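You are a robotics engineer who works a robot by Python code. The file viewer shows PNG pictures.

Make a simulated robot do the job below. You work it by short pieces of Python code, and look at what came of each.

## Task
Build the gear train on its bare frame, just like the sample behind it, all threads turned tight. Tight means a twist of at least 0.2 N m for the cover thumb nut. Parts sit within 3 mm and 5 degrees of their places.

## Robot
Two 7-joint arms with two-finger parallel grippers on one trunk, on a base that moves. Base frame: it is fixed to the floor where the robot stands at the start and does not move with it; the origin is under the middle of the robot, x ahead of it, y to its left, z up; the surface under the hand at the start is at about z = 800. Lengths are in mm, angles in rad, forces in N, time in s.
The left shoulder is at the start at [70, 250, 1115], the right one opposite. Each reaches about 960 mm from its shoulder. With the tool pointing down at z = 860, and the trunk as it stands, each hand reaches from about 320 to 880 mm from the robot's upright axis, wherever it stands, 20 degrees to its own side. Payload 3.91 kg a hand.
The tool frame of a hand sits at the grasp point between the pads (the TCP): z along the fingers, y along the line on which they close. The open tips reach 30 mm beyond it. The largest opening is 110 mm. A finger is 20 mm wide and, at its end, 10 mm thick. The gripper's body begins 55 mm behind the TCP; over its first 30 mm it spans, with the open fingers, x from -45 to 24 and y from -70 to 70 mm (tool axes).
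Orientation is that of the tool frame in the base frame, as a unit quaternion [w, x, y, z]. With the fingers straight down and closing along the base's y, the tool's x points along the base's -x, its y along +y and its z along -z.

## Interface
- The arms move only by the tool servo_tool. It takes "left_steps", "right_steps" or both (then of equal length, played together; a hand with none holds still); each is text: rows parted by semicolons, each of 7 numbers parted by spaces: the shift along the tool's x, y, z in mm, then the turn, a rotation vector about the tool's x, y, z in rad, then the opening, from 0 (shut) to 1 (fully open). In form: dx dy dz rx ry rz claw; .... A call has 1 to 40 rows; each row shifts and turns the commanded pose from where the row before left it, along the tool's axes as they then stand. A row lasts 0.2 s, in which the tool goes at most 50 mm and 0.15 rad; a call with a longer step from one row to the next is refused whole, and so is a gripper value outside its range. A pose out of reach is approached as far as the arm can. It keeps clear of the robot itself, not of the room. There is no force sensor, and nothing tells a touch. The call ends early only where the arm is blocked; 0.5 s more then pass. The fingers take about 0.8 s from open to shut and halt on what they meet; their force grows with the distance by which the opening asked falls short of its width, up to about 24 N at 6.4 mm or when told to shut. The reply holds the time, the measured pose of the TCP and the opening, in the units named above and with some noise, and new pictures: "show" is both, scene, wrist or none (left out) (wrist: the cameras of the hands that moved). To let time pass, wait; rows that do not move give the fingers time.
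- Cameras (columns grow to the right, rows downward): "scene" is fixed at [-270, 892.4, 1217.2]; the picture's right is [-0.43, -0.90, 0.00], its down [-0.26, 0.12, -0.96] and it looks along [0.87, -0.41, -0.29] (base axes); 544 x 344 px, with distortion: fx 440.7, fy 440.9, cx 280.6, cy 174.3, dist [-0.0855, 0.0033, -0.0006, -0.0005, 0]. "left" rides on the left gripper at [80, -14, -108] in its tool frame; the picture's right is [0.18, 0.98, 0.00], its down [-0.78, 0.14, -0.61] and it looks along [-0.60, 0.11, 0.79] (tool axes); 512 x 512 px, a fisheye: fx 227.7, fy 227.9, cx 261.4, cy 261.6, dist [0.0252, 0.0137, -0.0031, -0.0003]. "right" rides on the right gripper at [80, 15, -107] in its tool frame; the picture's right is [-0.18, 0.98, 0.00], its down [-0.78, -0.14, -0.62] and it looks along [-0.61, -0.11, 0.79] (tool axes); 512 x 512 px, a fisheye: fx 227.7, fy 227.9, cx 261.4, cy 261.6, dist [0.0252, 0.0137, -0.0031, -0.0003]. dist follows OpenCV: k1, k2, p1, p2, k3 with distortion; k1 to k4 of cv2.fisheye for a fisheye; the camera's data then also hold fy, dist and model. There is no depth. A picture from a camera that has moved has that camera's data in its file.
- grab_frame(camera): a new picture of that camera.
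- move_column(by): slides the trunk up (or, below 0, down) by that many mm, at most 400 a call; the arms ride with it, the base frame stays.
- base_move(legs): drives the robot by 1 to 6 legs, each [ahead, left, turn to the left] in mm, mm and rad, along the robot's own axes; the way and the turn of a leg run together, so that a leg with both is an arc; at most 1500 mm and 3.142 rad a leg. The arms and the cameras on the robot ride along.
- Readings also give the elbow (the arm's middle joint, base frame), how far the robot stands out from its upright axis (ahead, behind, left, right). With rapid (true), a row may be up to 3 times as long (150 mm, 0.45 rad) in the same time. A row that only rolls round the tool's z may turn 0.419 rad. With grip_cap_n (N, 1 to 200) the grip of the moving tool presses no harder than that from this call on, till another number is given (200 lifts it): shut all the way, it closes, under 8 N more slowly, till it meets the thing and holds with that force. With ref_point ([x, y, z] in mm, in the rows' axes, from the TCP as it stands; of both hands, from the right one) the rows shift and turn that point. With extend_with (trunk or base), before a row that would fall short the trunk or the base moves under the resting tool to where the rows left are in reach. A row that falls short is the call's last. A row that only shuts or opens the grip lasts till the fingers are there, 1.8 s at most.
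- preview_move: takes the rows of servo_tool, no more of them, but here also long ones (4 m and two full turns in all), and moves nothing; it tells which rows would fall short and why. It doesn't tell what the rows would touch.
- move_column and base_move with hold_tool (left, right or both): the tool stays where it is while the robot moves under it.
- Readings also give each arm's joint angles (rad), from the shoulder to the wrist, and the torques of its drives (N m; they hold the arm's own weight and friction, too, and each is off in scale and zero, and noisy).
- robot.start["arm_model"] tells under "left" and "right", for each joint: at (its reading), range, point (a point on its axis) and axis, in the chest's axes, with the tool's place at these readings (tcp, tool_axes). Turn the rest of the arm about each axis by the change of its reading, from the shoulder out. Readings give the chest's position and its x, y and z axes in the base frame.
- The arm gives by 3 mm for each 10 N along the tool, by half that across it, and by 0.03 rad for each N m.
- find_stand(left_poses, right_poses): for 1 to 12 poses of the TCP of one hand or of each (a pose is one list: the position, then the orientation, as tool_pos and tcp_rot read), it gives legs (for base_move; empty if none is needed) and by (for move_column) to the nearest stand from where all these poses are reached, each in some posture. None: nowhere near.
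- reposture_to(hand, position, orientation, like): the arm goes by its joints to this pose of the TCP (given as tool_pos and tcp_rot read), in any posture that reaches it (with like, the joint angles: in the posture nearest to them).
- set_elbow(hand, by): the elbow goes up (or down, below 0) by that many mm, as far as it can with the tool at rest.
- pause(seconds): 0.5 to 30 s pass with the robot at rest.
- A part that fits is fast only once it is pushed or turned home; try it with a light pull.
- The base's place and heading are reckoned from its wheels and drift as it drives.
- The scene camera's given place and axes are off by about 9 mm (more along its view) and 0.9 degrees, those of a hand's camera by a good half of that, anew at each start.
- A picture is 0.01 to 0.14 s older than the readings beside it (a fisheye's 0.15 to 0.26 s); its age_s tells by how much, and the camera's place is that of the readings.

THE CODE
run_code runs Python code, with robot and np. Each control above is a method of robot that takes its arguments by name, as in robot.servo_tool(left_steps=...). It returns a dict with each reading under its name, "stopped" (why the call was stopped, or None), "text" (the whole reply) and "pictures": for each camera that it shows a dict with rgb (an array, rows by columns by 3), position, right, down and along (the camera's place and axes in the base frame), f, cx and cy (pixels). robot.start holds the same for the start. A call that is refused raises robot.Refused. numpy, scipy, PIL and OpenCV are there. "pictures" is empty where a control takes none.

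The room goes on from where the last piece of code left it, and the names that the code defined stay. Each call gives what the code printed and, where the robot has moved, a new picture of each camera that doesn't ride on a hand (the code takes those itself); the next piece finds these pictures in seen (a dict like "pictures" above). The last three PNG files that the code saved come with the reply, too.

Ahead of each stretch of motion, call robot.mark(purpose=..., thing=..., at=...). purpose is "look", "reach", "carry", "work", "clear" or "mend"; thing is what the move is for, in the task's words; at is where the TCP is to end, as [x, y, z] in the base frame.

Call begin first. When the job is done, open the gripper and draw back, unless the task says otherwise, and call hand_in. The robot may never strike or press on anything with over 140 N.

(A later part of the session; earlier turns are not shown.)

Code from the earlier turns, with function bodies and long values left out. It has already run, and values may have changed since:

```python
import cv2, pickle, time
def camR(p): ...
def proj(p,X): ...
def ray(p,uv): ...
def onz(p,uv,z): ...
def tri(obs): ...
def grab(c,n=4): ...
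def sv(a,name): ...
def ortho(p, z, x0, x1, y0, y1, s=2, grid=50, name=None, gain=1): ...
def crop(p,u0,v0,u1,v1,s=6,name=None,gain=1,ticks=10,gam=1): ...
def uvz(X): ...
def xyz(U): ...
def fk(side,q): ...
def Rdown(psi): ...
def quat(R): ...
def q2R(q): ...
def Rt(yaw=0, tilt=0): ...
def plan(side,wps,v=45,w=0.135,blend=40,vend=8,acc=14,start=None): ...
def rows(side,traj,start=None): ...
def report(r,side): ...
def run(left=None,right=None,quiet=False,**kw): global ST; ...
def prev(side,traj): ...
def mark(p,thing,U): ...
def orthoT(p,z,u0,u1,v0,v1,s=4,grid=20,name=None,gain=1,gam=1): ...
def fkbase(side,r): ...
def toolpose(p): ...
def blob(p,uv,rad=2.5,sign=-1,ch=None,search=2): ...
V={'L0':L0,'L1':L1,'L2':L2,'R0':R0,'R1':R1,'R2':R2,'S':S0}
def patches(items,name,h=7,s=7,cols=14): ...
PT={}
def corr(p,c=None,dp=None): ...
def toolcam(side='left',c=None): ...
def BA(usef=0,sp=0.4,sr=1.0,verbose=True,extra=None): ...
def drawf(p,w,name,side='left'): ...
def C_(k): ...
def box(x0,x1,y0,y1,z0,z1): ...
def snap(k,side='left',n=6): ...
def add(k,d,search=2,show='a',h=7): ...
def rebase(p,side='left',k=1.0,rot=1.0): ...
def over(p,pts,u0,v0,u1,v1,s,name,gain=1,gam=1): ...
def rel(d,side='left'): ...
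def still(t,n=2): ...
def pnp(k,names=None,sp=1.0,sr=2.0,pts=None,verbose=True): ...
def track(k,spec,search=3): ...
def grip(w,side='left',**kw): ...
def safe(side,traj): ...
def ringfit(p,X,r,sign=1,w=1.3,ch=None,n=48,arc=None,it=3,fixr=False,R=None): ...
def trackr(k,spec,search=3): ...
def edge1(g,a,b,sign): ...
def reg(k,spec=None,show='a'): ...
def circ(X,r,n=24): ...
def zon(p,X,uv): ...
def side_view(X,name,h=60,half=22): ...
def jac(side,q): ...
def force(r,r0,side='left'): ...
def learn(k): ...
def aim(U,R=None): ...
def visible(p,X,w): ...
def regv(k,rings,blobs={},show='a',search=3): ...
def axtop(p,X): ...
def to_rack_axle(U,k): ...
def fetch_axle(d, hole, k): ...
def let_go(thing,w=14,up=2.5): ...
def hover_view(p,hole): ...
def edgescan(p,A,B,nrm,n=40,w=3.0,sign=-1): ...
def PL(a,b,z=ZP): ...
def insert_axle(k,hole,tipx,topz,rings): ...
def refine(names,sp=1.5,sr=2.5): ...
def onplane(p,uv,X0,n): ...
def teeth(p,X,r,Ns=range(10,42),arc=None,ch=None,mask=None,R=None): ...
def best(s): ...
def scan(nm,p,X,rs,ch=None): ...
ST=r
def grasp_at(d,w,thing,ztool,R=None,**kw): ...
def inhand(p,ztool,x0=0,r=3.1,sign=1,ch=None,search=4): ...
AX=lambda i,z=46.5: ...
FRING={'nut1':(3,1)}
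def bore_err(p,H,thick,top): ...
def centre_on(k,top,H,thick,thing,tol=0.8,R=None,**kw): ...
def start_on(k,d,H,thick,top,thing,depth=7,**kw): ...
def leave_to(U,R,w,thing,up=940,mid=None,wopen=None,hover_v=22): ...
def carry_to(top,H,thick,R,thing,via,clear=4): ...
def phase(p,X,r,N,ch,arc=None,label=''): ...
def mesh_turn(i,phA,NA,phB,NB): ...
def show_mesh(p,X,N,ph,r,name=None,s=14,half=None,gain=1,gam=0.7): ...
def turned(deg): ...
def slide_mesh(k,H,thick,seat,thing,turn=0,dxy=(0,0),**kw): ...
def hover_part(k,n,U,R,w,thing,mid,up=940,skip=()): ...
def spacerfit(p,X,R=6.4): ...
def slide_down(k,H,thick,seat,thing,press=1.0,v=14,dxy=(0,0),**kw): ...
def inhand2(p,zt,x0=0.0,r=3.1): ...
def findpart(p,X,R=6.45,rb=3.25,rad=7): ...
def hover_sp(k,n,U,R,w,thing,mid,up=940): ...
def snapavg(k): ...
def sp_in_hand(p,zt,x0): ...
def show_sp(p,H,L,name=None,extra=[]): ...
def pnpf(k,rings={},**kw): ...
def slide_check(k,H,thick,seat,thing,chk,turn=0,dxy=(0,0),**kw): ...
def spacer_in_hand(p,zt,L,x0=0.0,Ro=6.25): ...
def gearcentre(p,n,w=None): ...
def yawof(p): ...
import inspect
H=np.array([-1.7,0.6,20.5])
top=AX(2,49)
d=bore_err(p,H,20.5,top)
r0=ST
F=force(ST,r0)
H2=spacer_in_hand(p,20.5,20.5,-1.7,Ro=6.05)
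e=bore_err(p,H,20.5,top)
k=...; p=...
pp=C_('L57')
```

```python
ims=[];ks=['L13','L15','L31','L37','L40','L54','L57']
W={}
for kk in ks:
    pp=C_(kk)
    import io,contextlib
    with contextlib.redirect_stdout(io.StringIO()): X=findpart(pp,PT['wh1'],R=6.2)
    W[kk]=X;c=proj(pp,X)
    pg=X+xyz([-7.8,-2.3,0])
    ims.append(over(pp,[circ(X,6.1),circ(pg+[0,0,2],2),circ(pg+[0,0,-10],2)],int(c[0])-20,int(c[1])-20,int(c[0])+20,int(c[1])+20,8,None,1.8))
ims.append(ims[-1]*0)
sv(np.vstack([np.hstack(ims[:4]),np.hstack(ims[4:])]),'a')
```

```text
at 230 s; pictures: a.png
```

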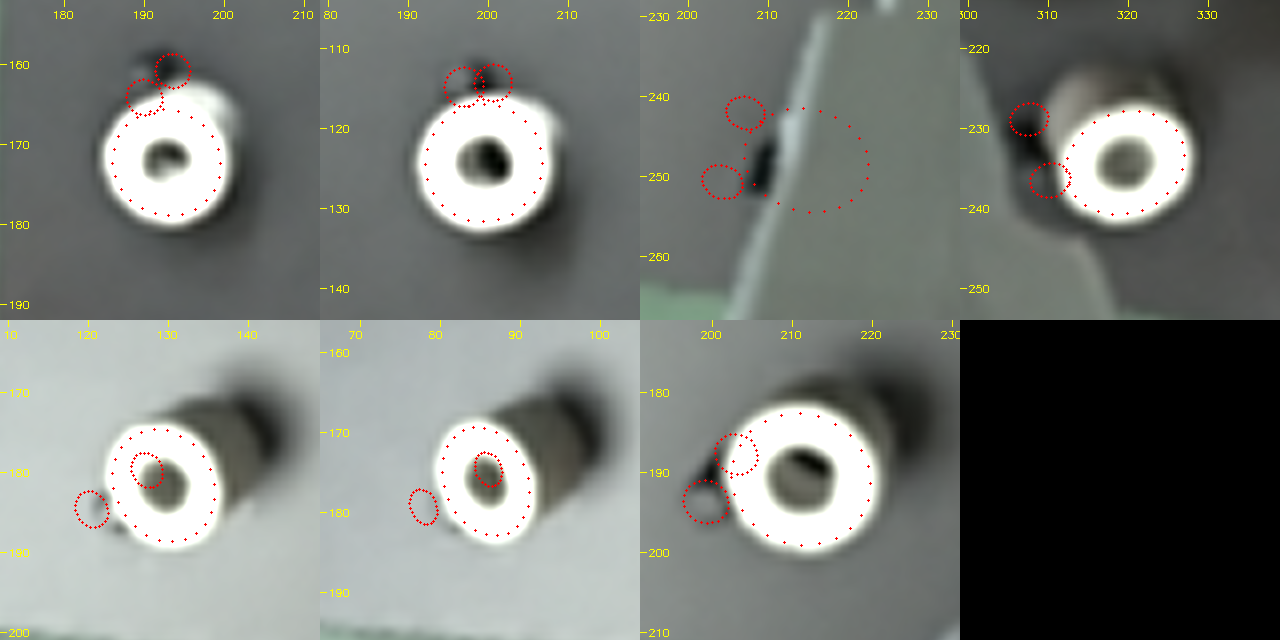

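```python
PT['wh1']=xyz([819.6,463.4,812.0])
let_go('orange spacer',w=20)
U=uvz(PT['wh1'])
p,X,d=hover_sp('L60','wh1',(U[0],U[1],854),Rt(-148),22,'white spacer',mid=[((690,315,940),Rt(-118),22)],up=935)
```

```text
left t 234.2 uvz [819.75 461.4  854.3 ] err [ 2.67 -0.62 -1.01] rot err(mrad) [ 1.8  -4.07  7.26] grip 22.0 stopped None
   q [1.634, 1.285, -2.012, 1.562, 1.592, -1.187, -1.881] tau [16.65, -1.96, 9.64, -0.43, -0.18, -0.22, 0.1] elbow [ 538.37  668.2  1187.3 ]
L60 TCP from camera [820.76 461.13 853.6 ] minus cmd [ 3.68 -0.89 -1.71] rot [ 0.98 -3.14  4.8 ]
rim match [818.08 463.43 812.  ] bore fit [818.08 463.65 812.  ] r 3.25 rms 0.07
wh1 [818.08 463.65 812.  ] rel [ -2.18   2.39 -41.95] moved [-1.52  0.25  0.  ]
at 234 s; pictures: scene, b.png
```

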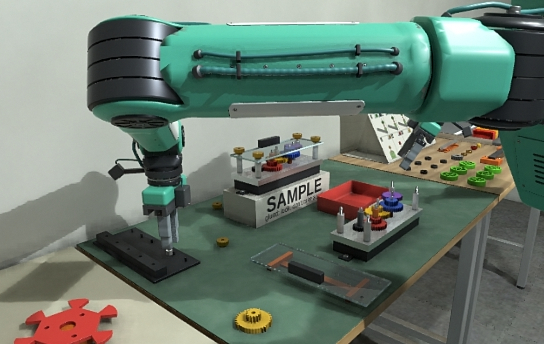

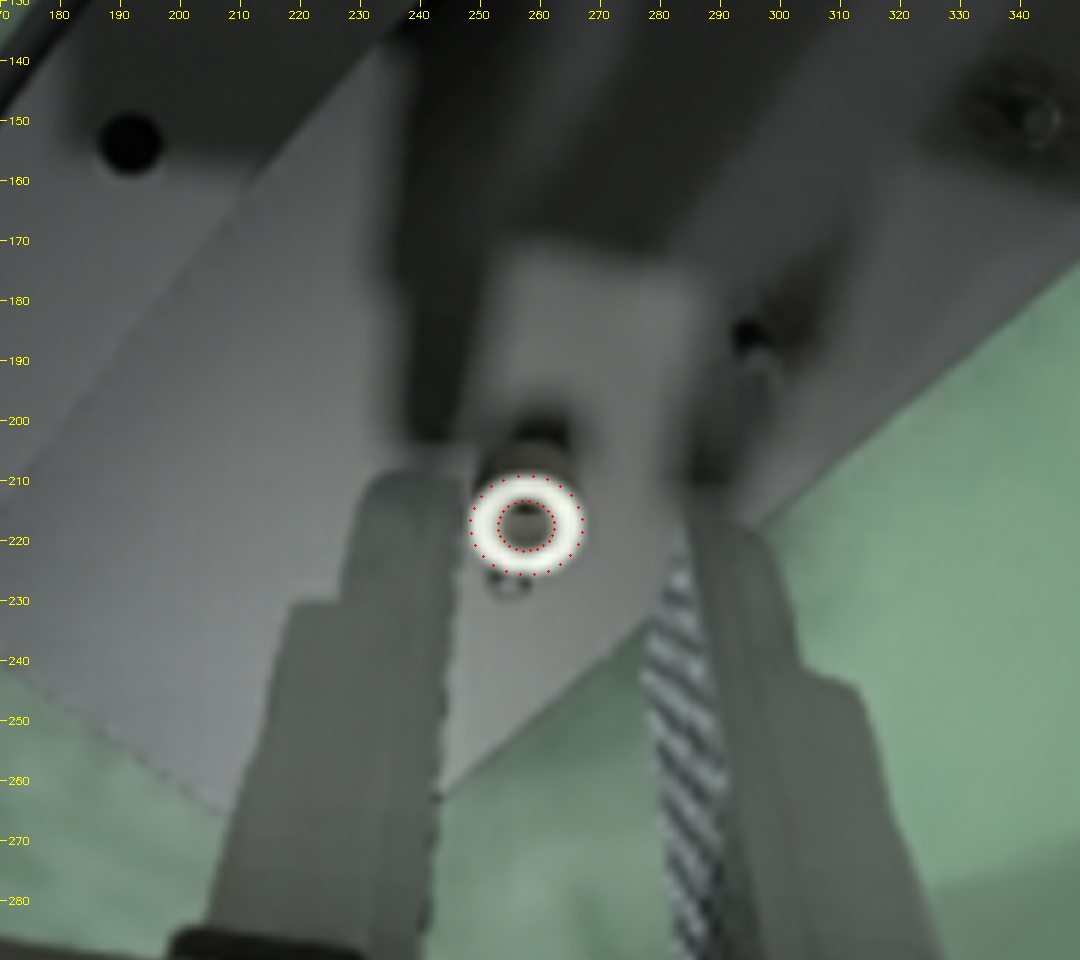

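```python
r=grasp_at(d-uvz(p['R']@[0,0.45,0]),19,'white spacer',23.0)
p=snapavg('L61');zt=p['T'][2]-812.0;print(zt)
H=spacer_in_hand(p,zt,10,Ro=6.05);print(H)
Xt=p['T']+p['R']@H
Z,rr,e=ringfit(p,Xt,3.25,1,w=0.9);print('bore',p['R'].T@(Z-p['T']),rr,e)
over(p,[circ(Xt,6.05),circ(Xt,3.25),circ(p['T']+p['R']@(H+[0,0,10]),6.05)],210,170,320,280,9,'b',1.5);
```

```text
left t 235.7 uvz [818.24 467.25 836.8 ] err [3.58 2.47 0.44] rot err(mrad) [ 1.79 -4.07  4.55] grip 12.0 stopped None
   q [1.595, 1.278, -2.016, 1.545, 1.59, -1.148, -1.892] tau [14.38, -1.2, 8.11, -0.12, -0.05, 0.17, 0.06] elbow [ 538.23  668.6  1182.9 ]
L61 TCP from camera [817.33 466.39 835.51] minus cmd [ 2.67  1.6  -0.85] rot [ 3.89 -2.01  3.86]
24.154309649862398
x from top far rim -0.95, from bottom near rim -0.15
[-0.55  0.45 24.15]
bore [-0.69  0.51 24.15] 3.3147267578982094 0.066375701222741
at 236 s; pictures: scene, b.png
```

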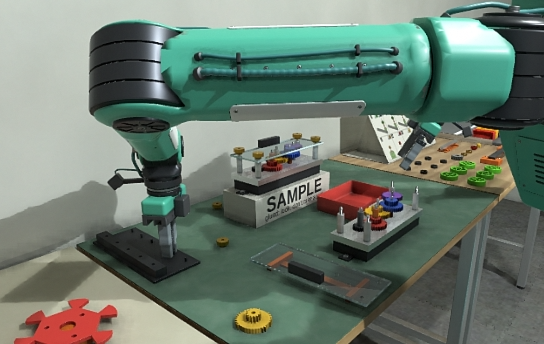

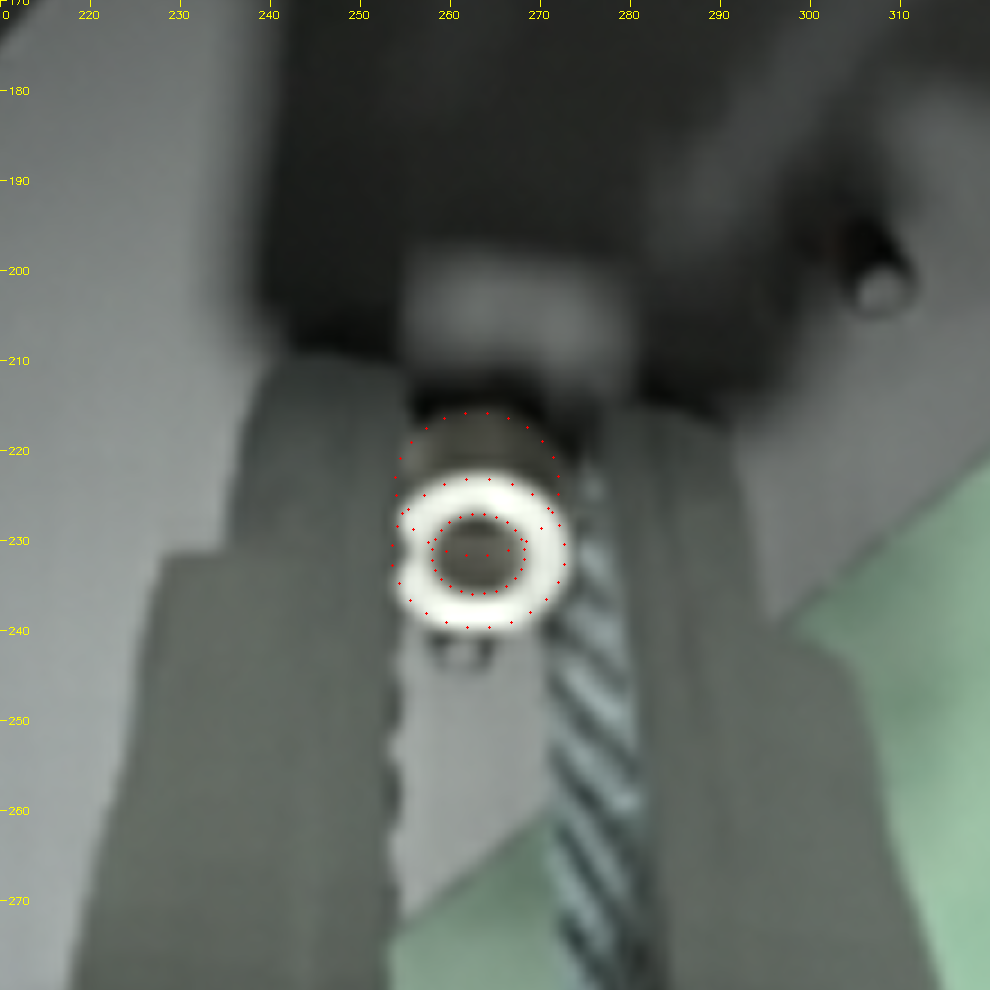

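```python
H=np.array([-0.65,0.5,24.1]);top=AX(3,49)+xyz([-1.2,0,0])
r=carry_to(top,H,10,Rt(-90),'white spacer onto axle 3',via=[(680,285,0,Rt(-115))])
k='L62';p=pnpf(k,FRING);print(bore_err(p,H,10,top))
H2=spacer_in_hand(p,24.1,10,-0.6,Ro=6.05)
over(p,[circ(p['T']+p['R']@H,6.05),circ(p['T']+p['R']@H,3.25),circ(p['T']+p['R']@(H+[0,0,10]),6.05),np.linspace(AX(3,30)+xyz([-0.8,0,0]),top,10)],220,150,310,260,9,'b',1.3);
```

```text
left t 239.6 uvz [556.91 110.83 924.5 ] err [ 4.19  1.14 -3.14] rot err(mrad) [ 3.26 -6.91  1.56] grip 12.0 stopped None
   q [1.676, 0.67, -1.892, 2.166, 1.487, -1.314, 0.346] tau [20.23, -0.42, 8.73, 0.15, -0.15, -0.05, 0.03] elbow [ 654.07  454.26 1208.7 ]
L62 pnp TCP [556.32 109.19 924.12] minus cmd [ 3.61 -0.51 -3.52] tilt [ 4.96 -7.26  1.8 ] corr [-0.15  0.21  1.99  0.95  0.19  1.14] {'near': (40, 0.19), 'far': (24, 0.06), 'left': (17, 0.11)} {'gR': [-0.3, 0.1]}
[-2.44  1.76 -4.14]
x from top far rim -0.65, from bottom near rim -0.10
at 240 s; pictures: scene, b.png
```

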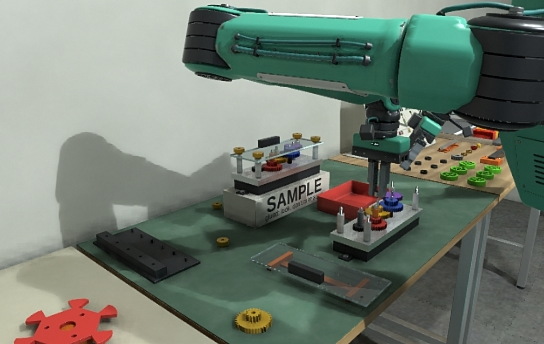

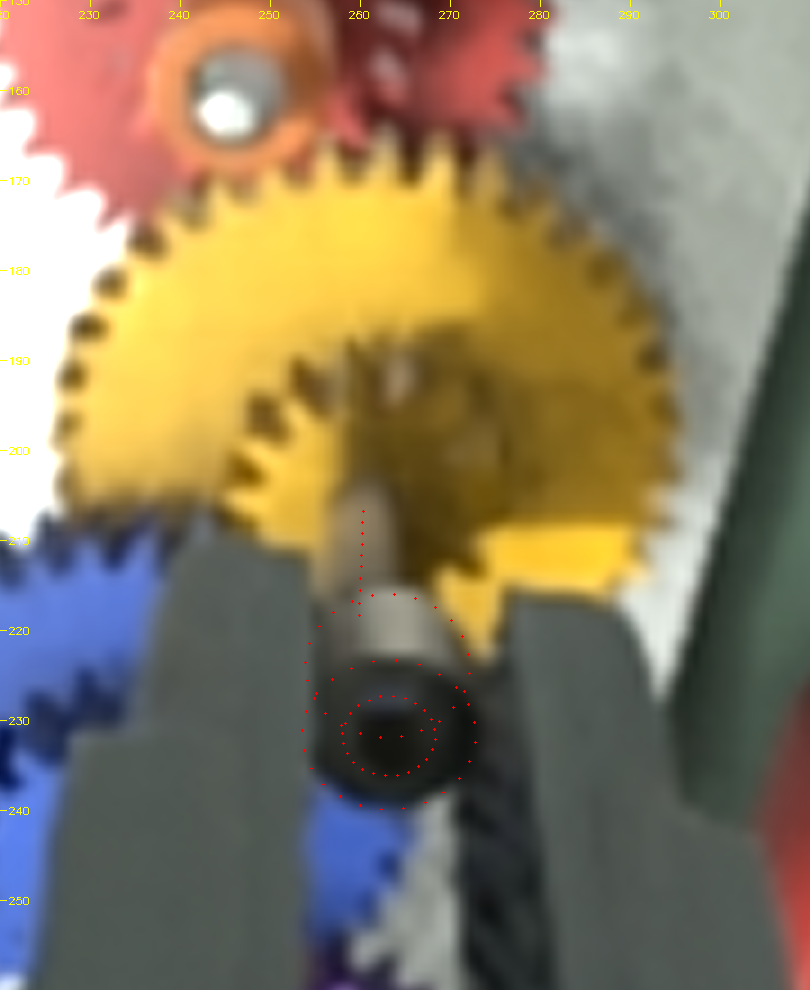

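```python
H=np.array([-0.5,0.5,24.1]);top=AX(3,49)+xyz([-1.3,-0.3,0])
k,d=centre_on(k,top,H,10,'white spacer onto axle 3',tol=1.3)
r0=ST;k=start_on(k,d,H,10,top,'white spacer onto axle 3',depth=6)
p=C_(k);F=force(ST,r0);H2=spacer_in_hand(p,24.1,10,-0.6,Ro=6.05);e=bore_err(p,H,10,top)
if F[2]>-5 and abs(H2[0]-H[0])<0.8 and e[2]>4.3:
    k=slide_down(k,H,10,867.2,'white spacer down axle 3',press=0.3,dxy=tuple(np.clip(e[:2]*0.6,-1,1)));p=C_(k)
over(p,[circ(p['T']+p['R']@H,6.05),circ(p['T']+p['R']@H,3.25),circ(p['T']+p['R']@(H+[0,0,10]),6.05),np.linspace(AX(3,30)+xyz([-0.8,0,0]),top,10)],220,150,310,260,9,'b',1.3);
```

```text
bore to top [-2.54  1.31 -4.14]
L62c pnp TCP [554.33 111.63 920.13] minus cmd [ 4.16  0.62 -4.86] tilt [ 5.49 -6.63  2.78] corr [-0.44  1.49 -0.33  0.76  0.1   2.88] {'near': (39, 0.15), 'far': (24, 0.08), 'left': (17, 0.05)} {'gR': [-0.4, -0.0]}
bore to top [-0.52 -1.15 -0.16]
L62cs pnp TCP [553.25 111.45 914.9 ] minus cmd [ 3.6   1.59 -3.94] tilt [ 4.81 -7.25  2.5 ] corr [-0.06  2.67  0.93  1.36  0.2   2.39] {'near': (38, 0.17), 'far': (25, 0.09), 'left': (17, 0.06)} {'gR': [-0.4, -0.1]}
force [-0.18 -0.16 -1.3 ] bore to top [ 0.54 -0.94  5.08]
x from top far rim -0.60, from bottom near rim 0.05
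L62csd pnp TCP [552.57 111.08 901.76] minus cmd [ 2.6   1.79 -3.18] tilt [ 4.85 -8.56  1.7 ] corr [ 0.1   1.51  1.45  0.54 -0.29  1.56] {'near': (35, 0.11), 'far': (23, 0.06), 'left': (16, 0.04)} {'gR': [-0.2, -0.1]}
force [-1.4   0.16  0.51] underside above seat 0.4626686304860641 grip 12.0
at 242 s; pictures: scene, b.png
```

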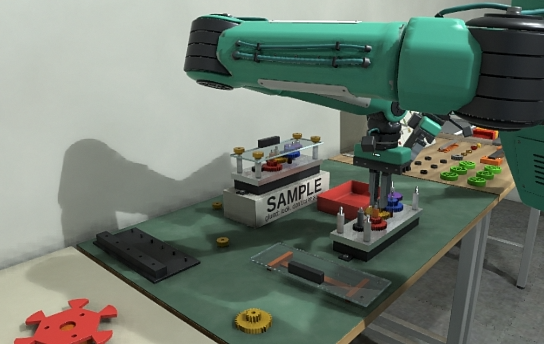

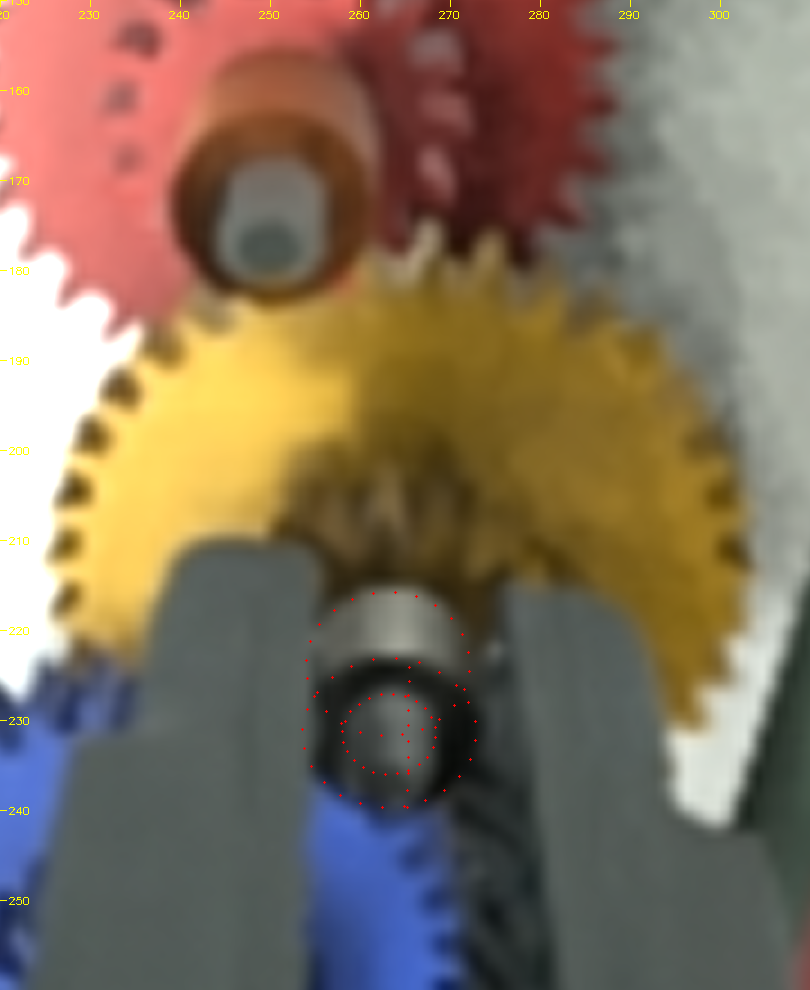

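```python
ims=[]
for kk in ['L62','L62c','L62cs',k]:
    p=C_(kk);row=[]
    for i in (1,2,3):
        X=AX(i,48.5);c=proj(p,X)
        row.append(over(p,[circ(X,1.8),circ(AX(i,41),6.1)],int(c[0])-20,int(c[1])-22,int(c[0])+20,int(c[1])+18,7,None,1.3))
    ims.append(np.vstack(row))
sv(np.hstack(ims),'a')
sv(cv2.resize(V[k]['rgb'],None,fx=2,fy=2,interpolation=cv2.INTER_CUBIC),'b')
```

```text
at 242 s; pictures: a.png, b.png
```

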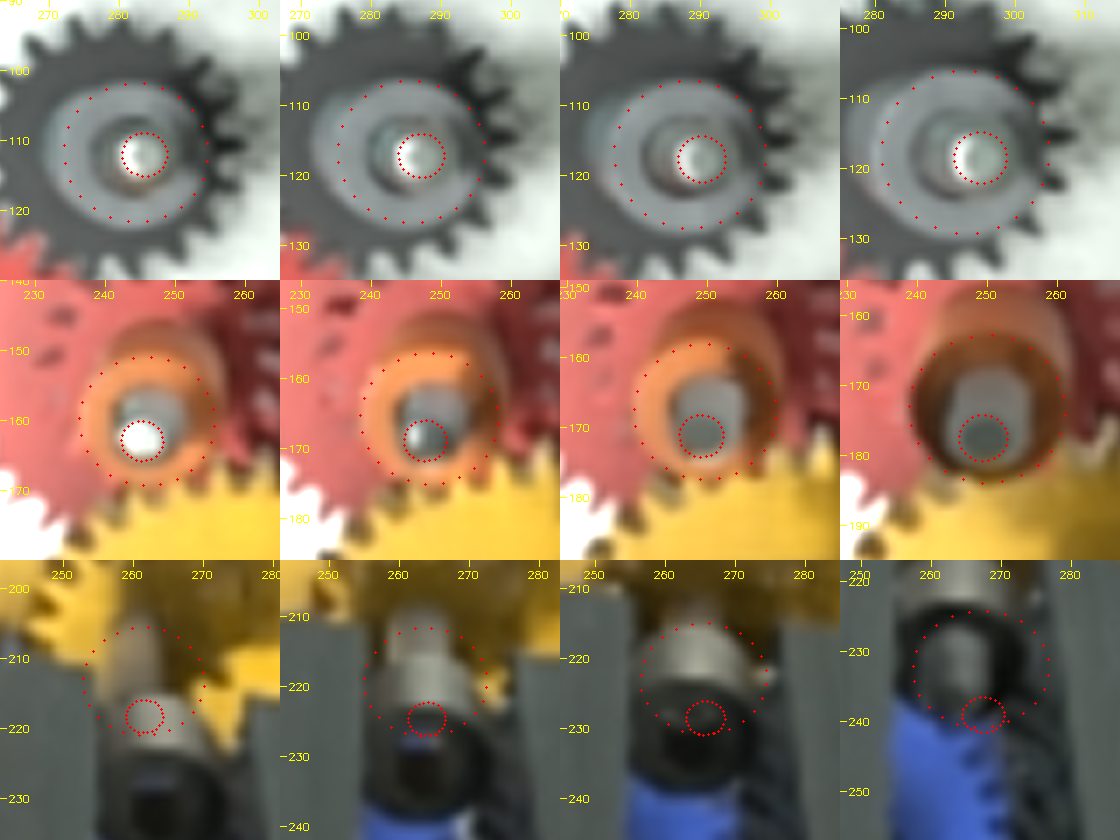

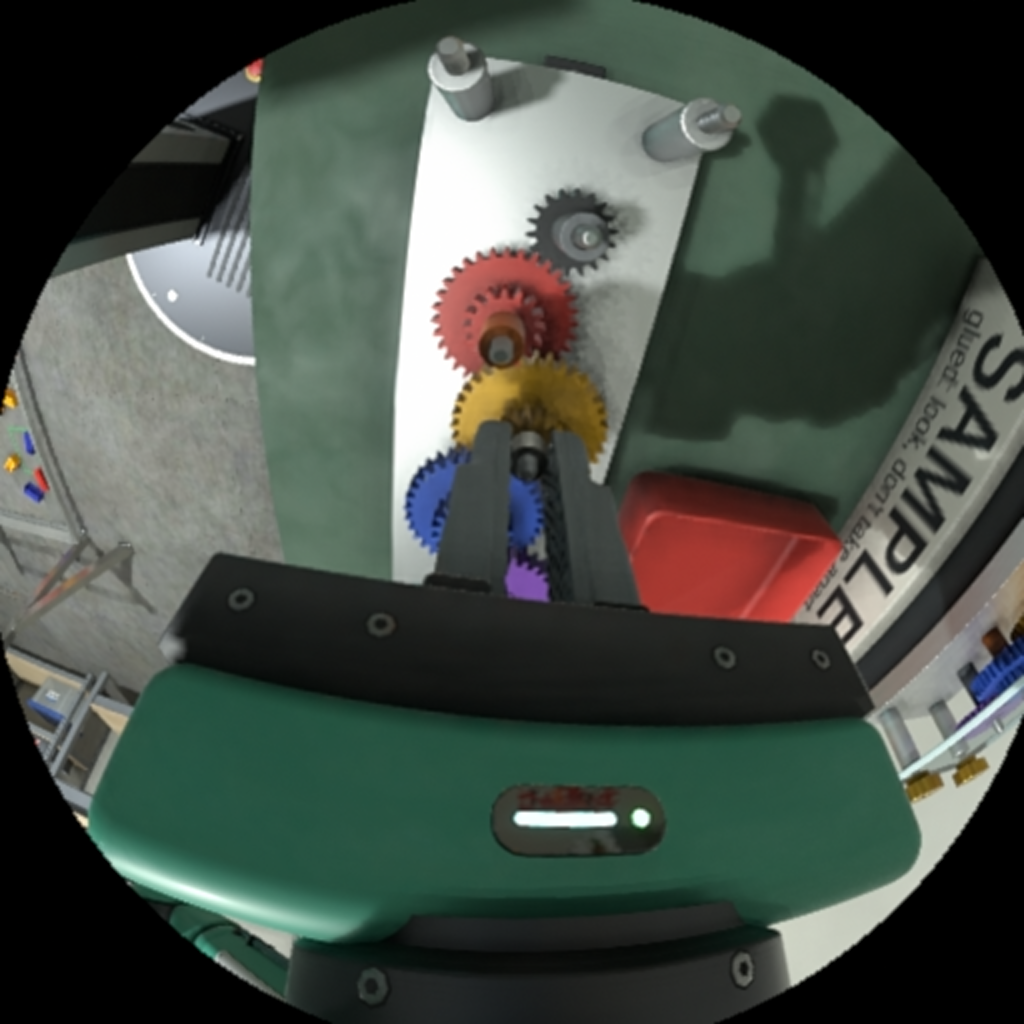

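```python
ims=[orthoT(C_(kk),812,380,680,280,430,3,gain=1.2) for kk in ['L6','L24','L45']]
sv(np.hstack(ims),'a')
ims=[orthoT(C_(kk),812,380,680,280,430,3,gain=1.2) for kk in ['L50','L56','L26']]
sv(np.hstack(ims),'b')
S=corr(grab('scene',8));crop(S,235,230,405,320,6,'c',1.2);
```

```text
at 242 s; pictures: a.png, b.png, c.png
```

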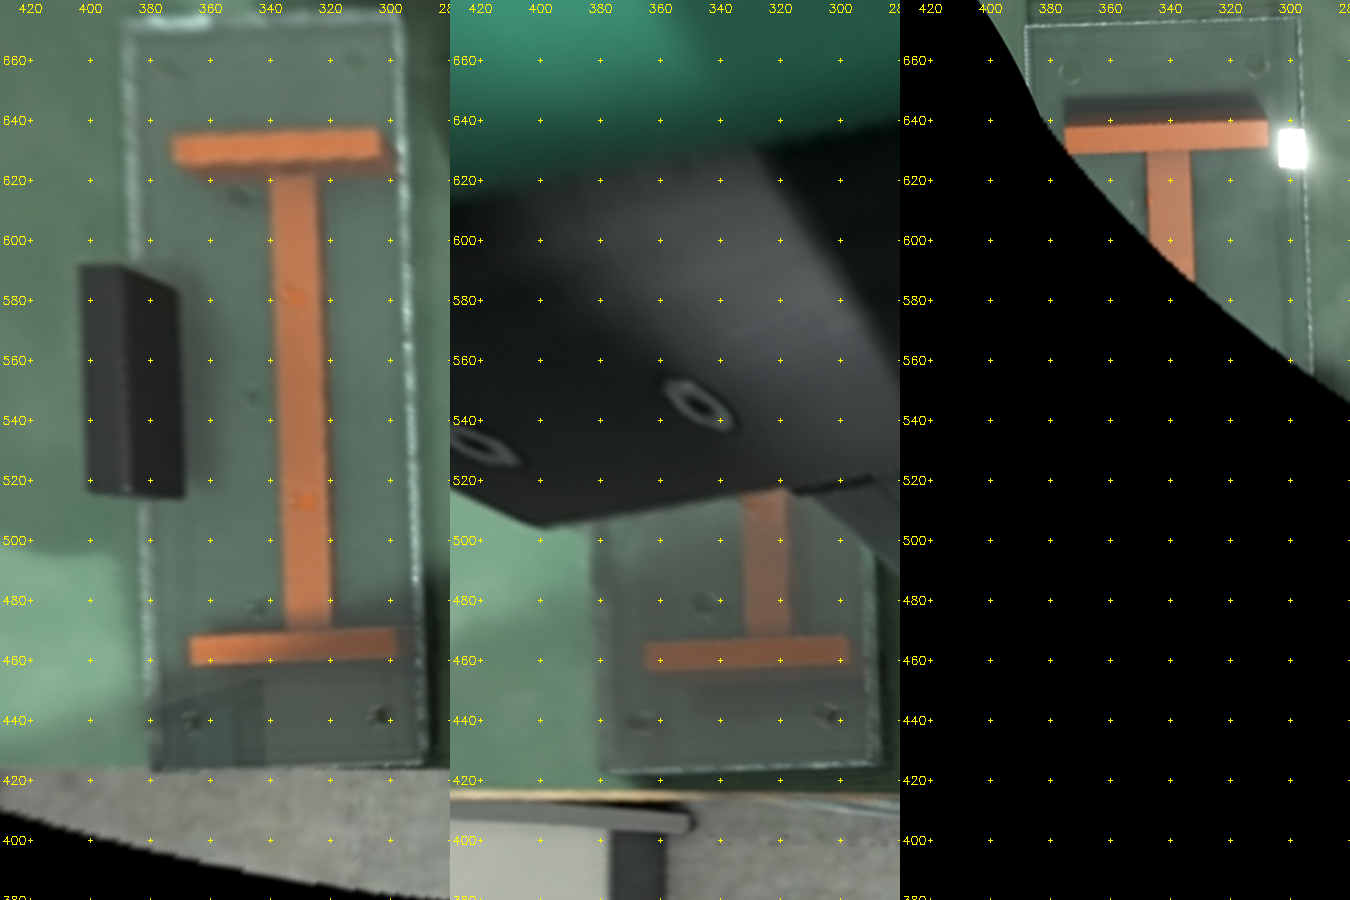

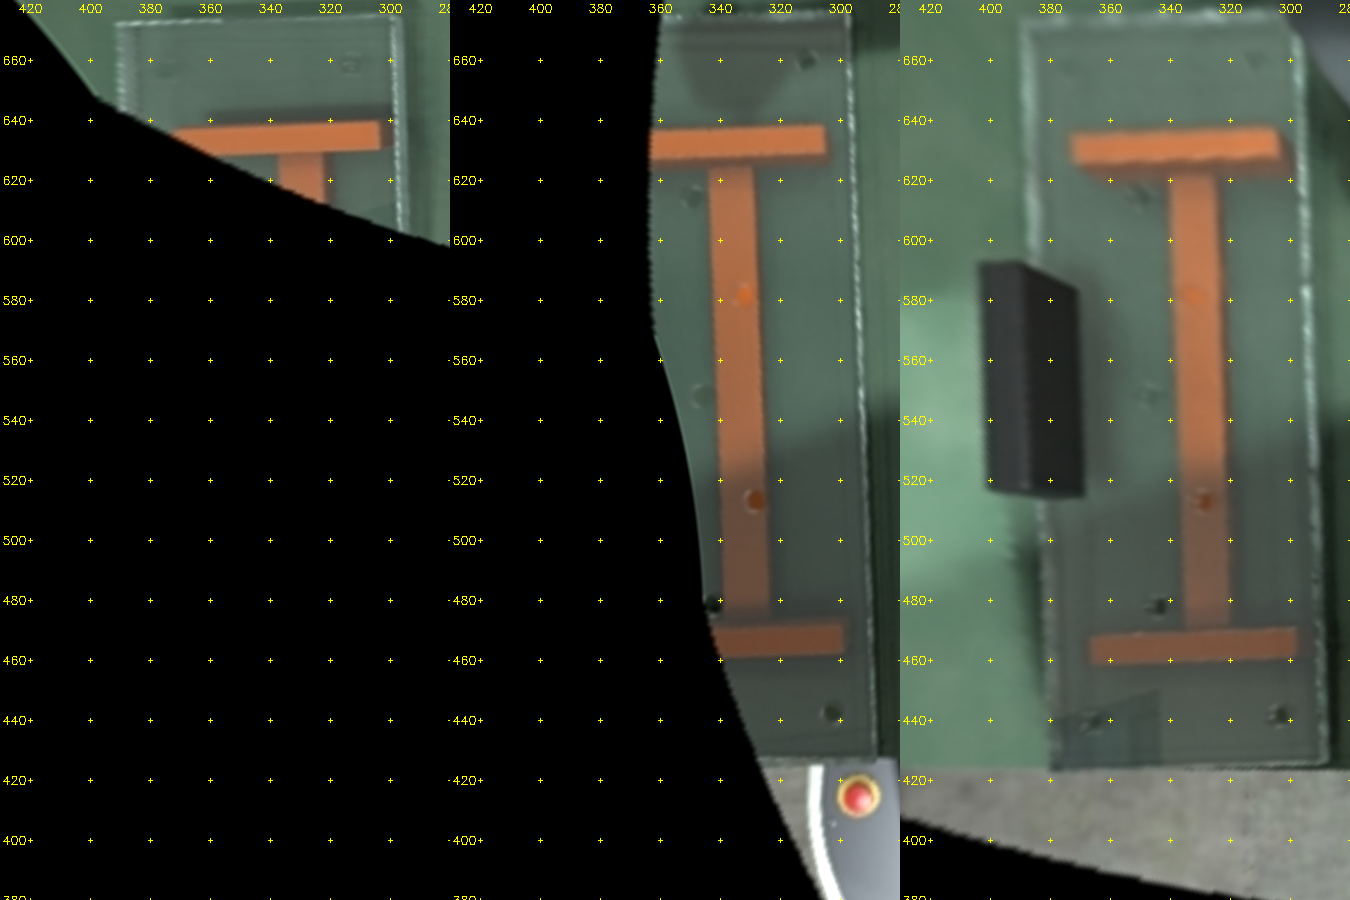

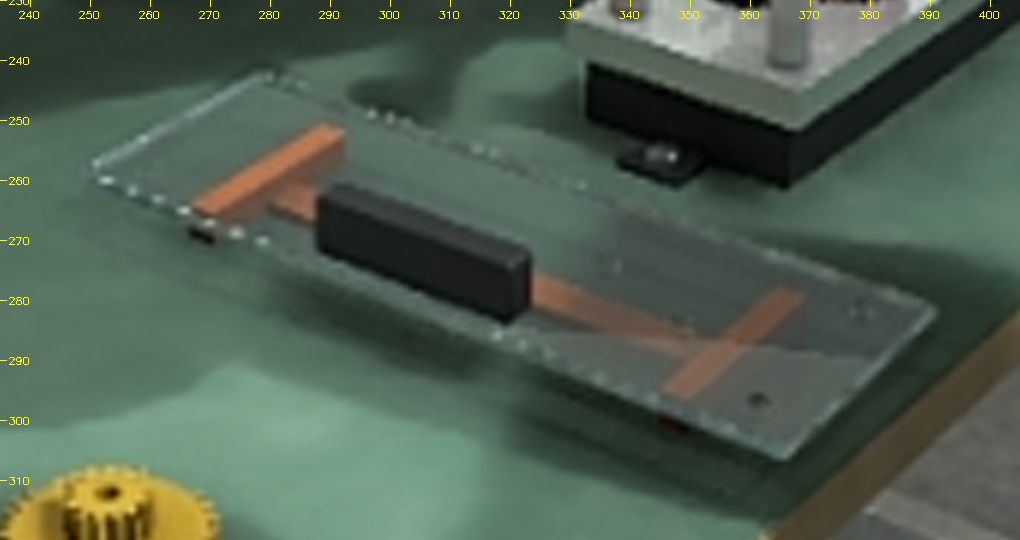

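```python
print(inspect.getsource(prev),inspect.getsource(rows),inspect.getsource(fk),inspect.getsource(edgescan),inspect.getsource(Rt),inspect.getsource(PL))
for U in [(548,376,848),(548,376,890),(548,376,930),(568,376,848),(580,376,900)]:
    t=plan('left',[((553,111,940),None,None),((600,250,940),Rt(-40),None),(U,Rt(2),30)],v=48)
    print(U,robot.preview_move(left_steps='; '.join(rows('left',t[:40])))['text'][:700]);print()
```

```text
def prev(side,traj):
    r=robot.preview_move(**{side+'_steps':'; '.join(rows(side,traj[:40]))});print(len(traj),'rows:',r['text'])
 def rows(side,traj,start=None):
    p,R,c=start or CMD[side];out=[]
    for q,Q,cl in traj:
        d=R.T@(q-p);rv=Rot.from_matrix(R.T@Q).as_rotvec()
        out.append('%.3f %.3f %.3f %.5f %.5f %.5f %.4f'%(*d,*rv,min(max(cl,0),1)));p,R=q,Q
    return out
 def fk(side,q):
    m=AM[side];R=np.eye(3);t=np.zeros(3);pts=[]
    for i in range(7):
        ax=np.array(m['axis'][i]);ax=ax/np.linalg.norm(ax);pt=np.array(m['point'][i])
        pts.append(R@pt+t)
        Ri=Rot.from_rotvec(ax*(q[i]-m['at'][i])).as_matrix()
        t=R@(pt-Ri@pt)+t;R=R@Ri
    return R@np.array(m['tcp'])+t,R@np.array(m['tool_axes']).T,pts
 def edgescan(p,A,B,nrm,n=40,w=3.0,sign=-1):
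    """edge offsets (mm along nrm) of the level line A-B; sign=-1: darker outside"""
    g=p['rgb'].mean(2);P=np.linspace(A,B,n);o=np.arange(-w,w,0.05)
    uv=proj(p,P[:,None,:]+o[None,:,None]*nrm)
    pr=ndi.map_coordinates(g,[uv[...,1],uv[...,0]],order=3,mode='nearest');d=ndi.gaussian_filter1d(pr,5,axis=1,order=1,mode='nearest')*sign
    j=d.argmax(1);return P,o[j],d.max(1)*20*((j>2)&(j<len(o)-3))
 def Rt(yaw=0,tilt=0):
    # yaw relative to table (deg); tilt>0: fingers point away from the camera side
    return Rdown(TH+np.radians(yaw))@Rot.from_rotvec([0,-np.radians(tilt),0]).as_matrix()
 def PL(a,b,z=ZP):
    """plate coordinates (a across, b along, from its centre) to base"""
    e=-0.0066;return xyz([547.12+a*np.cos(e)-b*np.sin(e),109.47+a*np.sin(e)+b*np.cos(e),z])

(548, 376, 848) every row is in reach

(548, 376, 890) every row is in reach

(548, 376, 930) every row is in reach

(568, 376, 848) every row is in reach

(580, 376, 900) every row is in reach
at 242 s; pictures: scene
```

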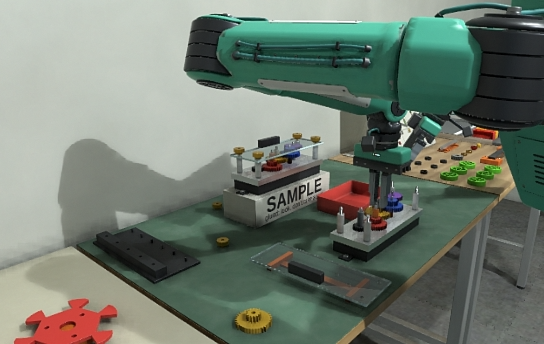

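```python
SD={'FL':(31,109),'NL':(-31,109),'FR':(31,-109),'NR':(-31,-109)}
def studs(kks,ns,name,zt=893,zs=878.5,s=6):
    ims=[]
    for kk in kks:
        p=C_(kk);row=[]
        for n in ns:
            X=PL(*SD[n],zt);c=proj(p,PL(*SD[n],zs))
            row.append(over(p,[circ(X,2.2),circ(PL(*SD[n],zs),7),circ(PL(*SD[n],zs),3)],int(c[0])-25,int(c[1])-25,int(c[0])+25,int(c[1])+25,s,None,1.2))
        ims.append(np.vstack(row))
    sv(np.hstack(ims),name)
studs(['L62csd','L59sd','L56sd','L26csd'],['FL','NL'],'a')
studs(['L52ccs','L42csd','L20i','L18i'],['FR','NR'],'b')
```

```text
at 242 s; pictures: a.png, b.png
```

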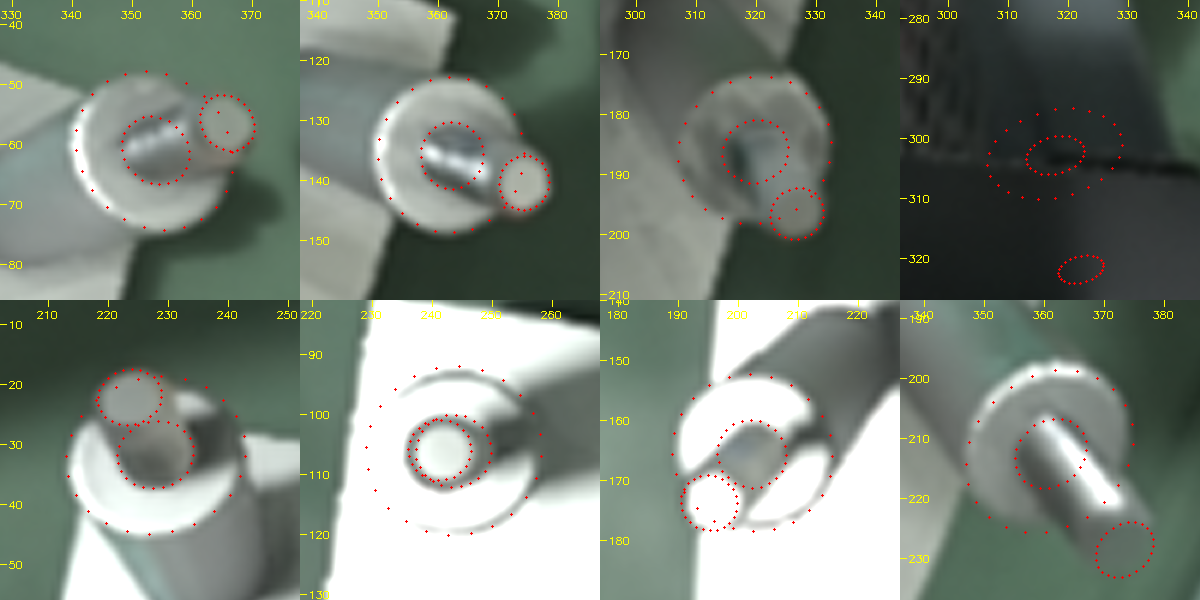

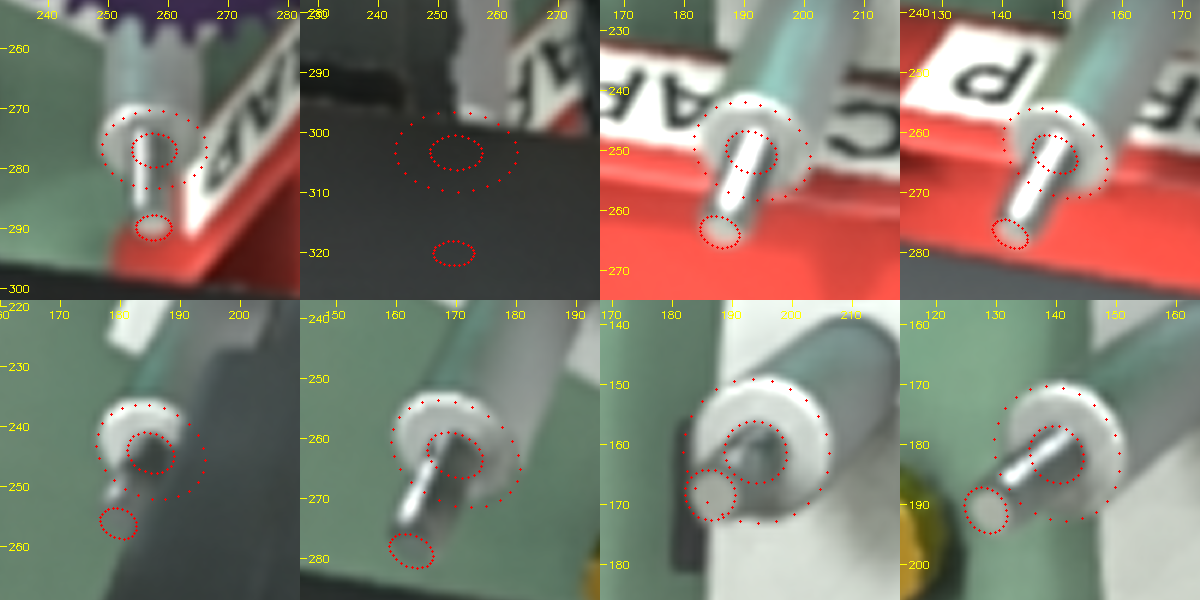

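```python
mark('work','white spacer: set axle 3 upright',rel([2.4,-0.3,0]))
run(left=still(plan('left',[(rel([2.4,-0.3,0]),None,None)],v=3,vend=2)),quiet=True)
p=pnpf('L63',FRING);print(uvz(p['T']+p['R']@H-PT['h3']))
c=proj(p,AX(3,48.5));over(p,[circ(AX(3,48.5),1.8),circ(AX(3,41),6.1)],235,205,295,265,14,'b',1.5);
```

```text
L63 pnp TCP [554.69 110.48 900.84] minus cmd [ 2.32  1.49 -4.1 ] tilt [ 5.7  -7.73  1.98] corr [ 0.1   1.64 -0.11  0.66 -0.03  2.42] {'near': (36, 0.11), 'far': (23, 0.09), 'left': (15, 0.05)} {'gR': [-0.1, -0.1]}
[-0.42 -0.31 39.86]
at 243 s; pictures: scene, b.png
```

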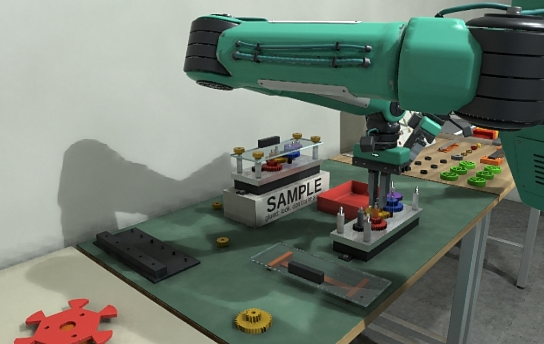

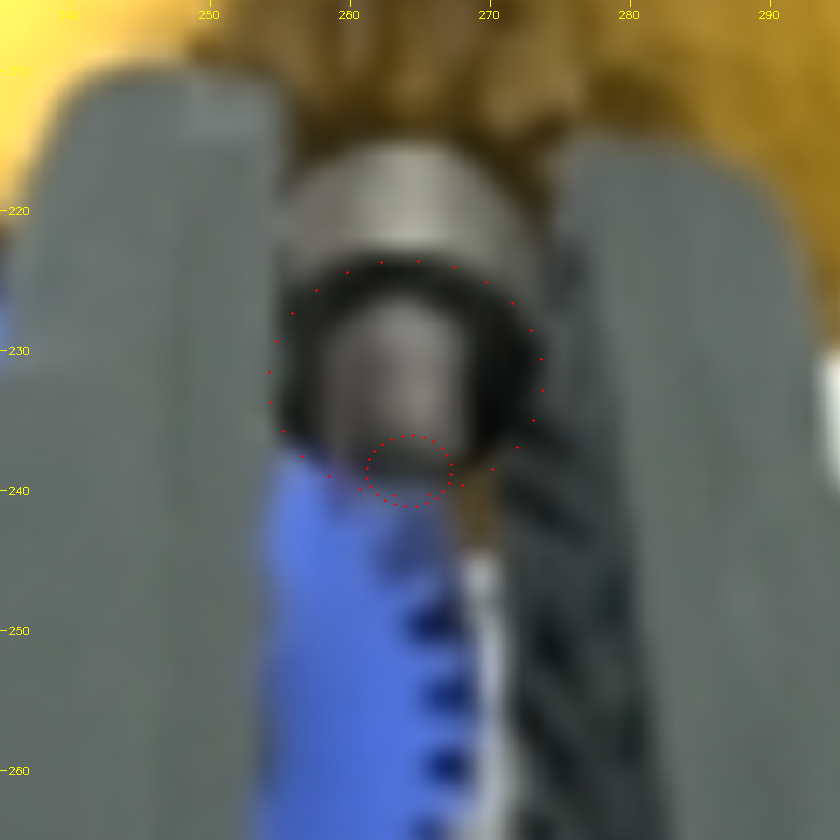

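```python
let_go('white spacer',w=20)
mark('clear','white spacer',rel([0,10,40]))
run(left=still(plan('left',[(rel([0,0,16]),None,22,30),(rel([-3,6,38]),None,60,30)],blend=8),1),quiet=True)
p=pnpf('L64',FRING)
ims=[]
for i in range(1,6):
    X=AX(i,48.5);c=proj(p,X);ims.append(over(p,[circ(X,1.8),circ(AX(i,41),3.0)],int(c[0])-12,int(c[1])-14,int(c[0])+12,int(c[1])+10,10,None,1.3))
sv(np.hstack(ims),'a');crop(p,190,20,400,310,4,'b',1.1);
```

```text
L64 pnp TCP [553.44 117.41 938.6 ] minus cmd [ 4.06  2.42 -6.84] tilt [ 2.57 -4.21  0.79] corr [ 1.2   1.43 -3.79 -1.47 -0.31  0.8 ] {'near': (22, 0.18), 'far': (40, 0.09), 'right': (8, 0.19), 'left': (20, 0.1)}
at 245 s; pictures: scene, a.png, b.png
```

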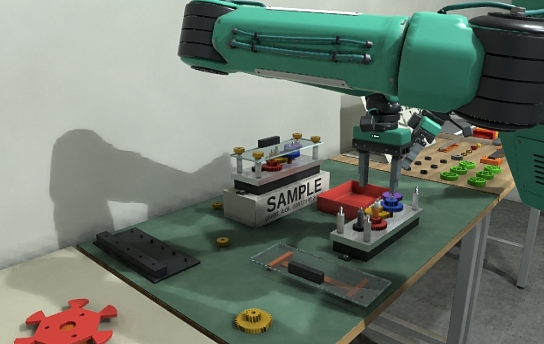

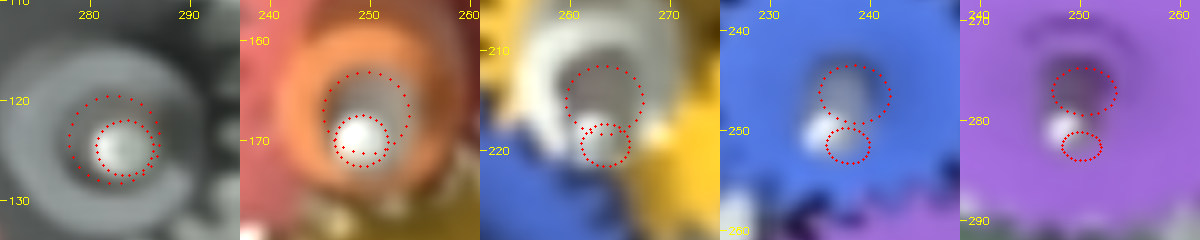

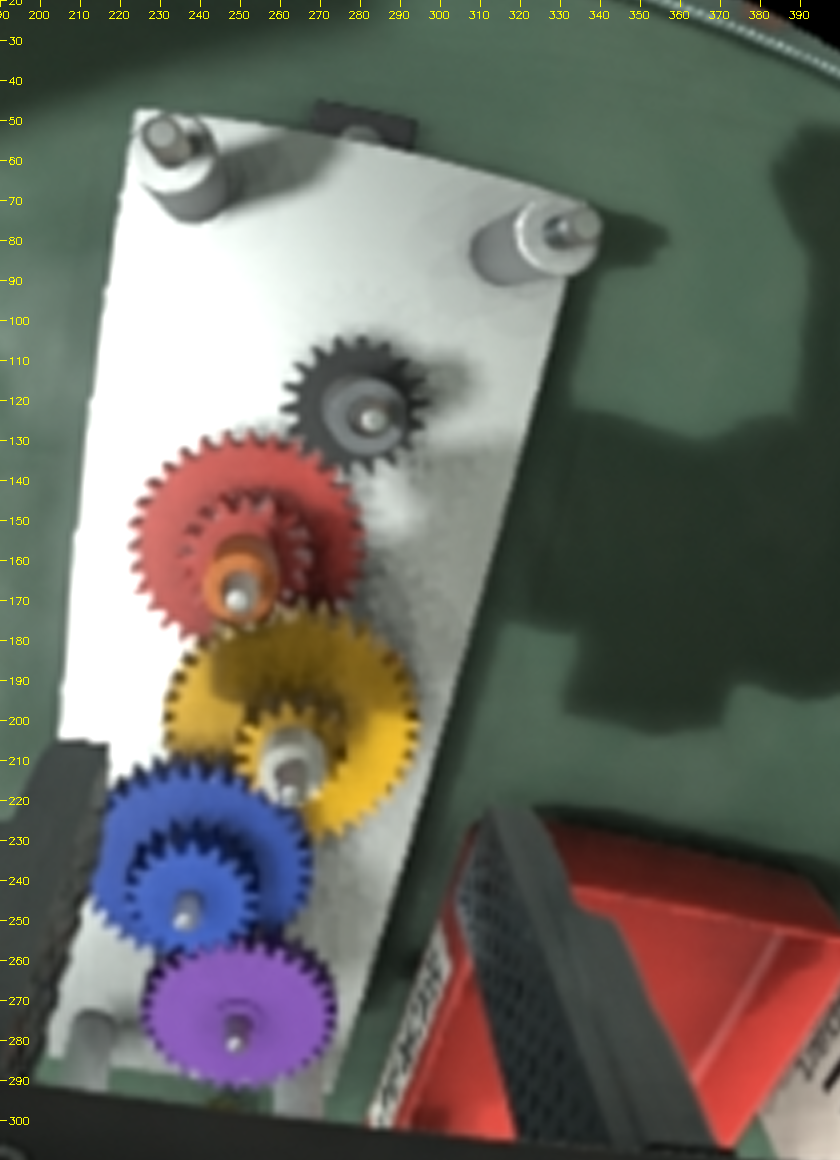

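```python
U=np.array([548.3,376.3,876]);h=aim(U,Rt(2))
mark('reach','clear cover',U)
t=plan('left',[((556,250,945),Rt(-50),40),((h[0][0],h[0][1],915),h[1],32),(h[0],None,None,20)],blend=25)
r=run(left=safe('left',still(t)))
p=snapavg('L65');print(r['text'])
sv(cv2.resize(V['L65']['rgb'],None,fx=2,fy=2,interpolation=cv2.INTER_CUBIC),'a')
orthoT(p,812,410,620,280,400,5,name='b',gain=1.3);
```

```text
left t 248.9 uvz [547.53 378.19 874.6 ] err [ 1.75  2.5  -3.99] rot err(mrad) [ 0.81 -2.18  5.06] grip 32.0 stopped None
   q [1.552, 1.518, -1.998, 2.435, 1.22, -1.283, 1.429] tau [7.19, -0.17, 6.61, 2.69, -0.18, -0.08, 0.08] elbow [ 467.37  722.43 1175.4 ]
L65 TCP from camera [547.7  376.14 874.4 ] minus cmd [ 1.91  0.45 -4.19] rot [-2.04 -4.2   5.58]
t: 248.9
left_tool_pos: [341.4, 571.2, 874.6]
left_tcp_rot: [-0.001, -0.23, 0.973, -0.001]
left_grip_width: 32.0
left_joint angles: [1.552, 1.518, -1.998, 2.435, 1.22, -1.283, 1.429]
left_joint torques: [7.19, -0.17, 6.61, 2.69, -0.18, -0.08, 0.08]
left_elbow: [125.7, 851.2, 1175.4]
right_tool_pos: [600.4, 132.3, 936.5]
right_tcp_rot: [0.23, -0.429, 0.866, 0.115]
right_grip_width: 109.9
right_joint angles: [1.136, 0.656, -1.253, 1.923, -2.023, 1.218, -2.857]
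right_joint torques: [19.16, 3.33, 9.64, 3.03, -0.13, -0.26, -0.18]
right_elbow: [384.9, -276.5, 1052.3]
left joints allow a turn about the tool's z of: [4.363, -1.571]
trunk travel left (down, up): [-620.0, 320.0]
robot x, y, heading: [15.7, 201.7, 0.005]
stands out: [651.0, 290.0, 723.0, 556.0]
chest position: [18.4, 201.6, 1184.9]
chest axes: [[1.0, 0.002, -0.0029], [-0.002, 1.0, -0.0009], [0.0029, 0.0009, 1.0]]
at 249 s; pictures: scene, a.png, b.png
```

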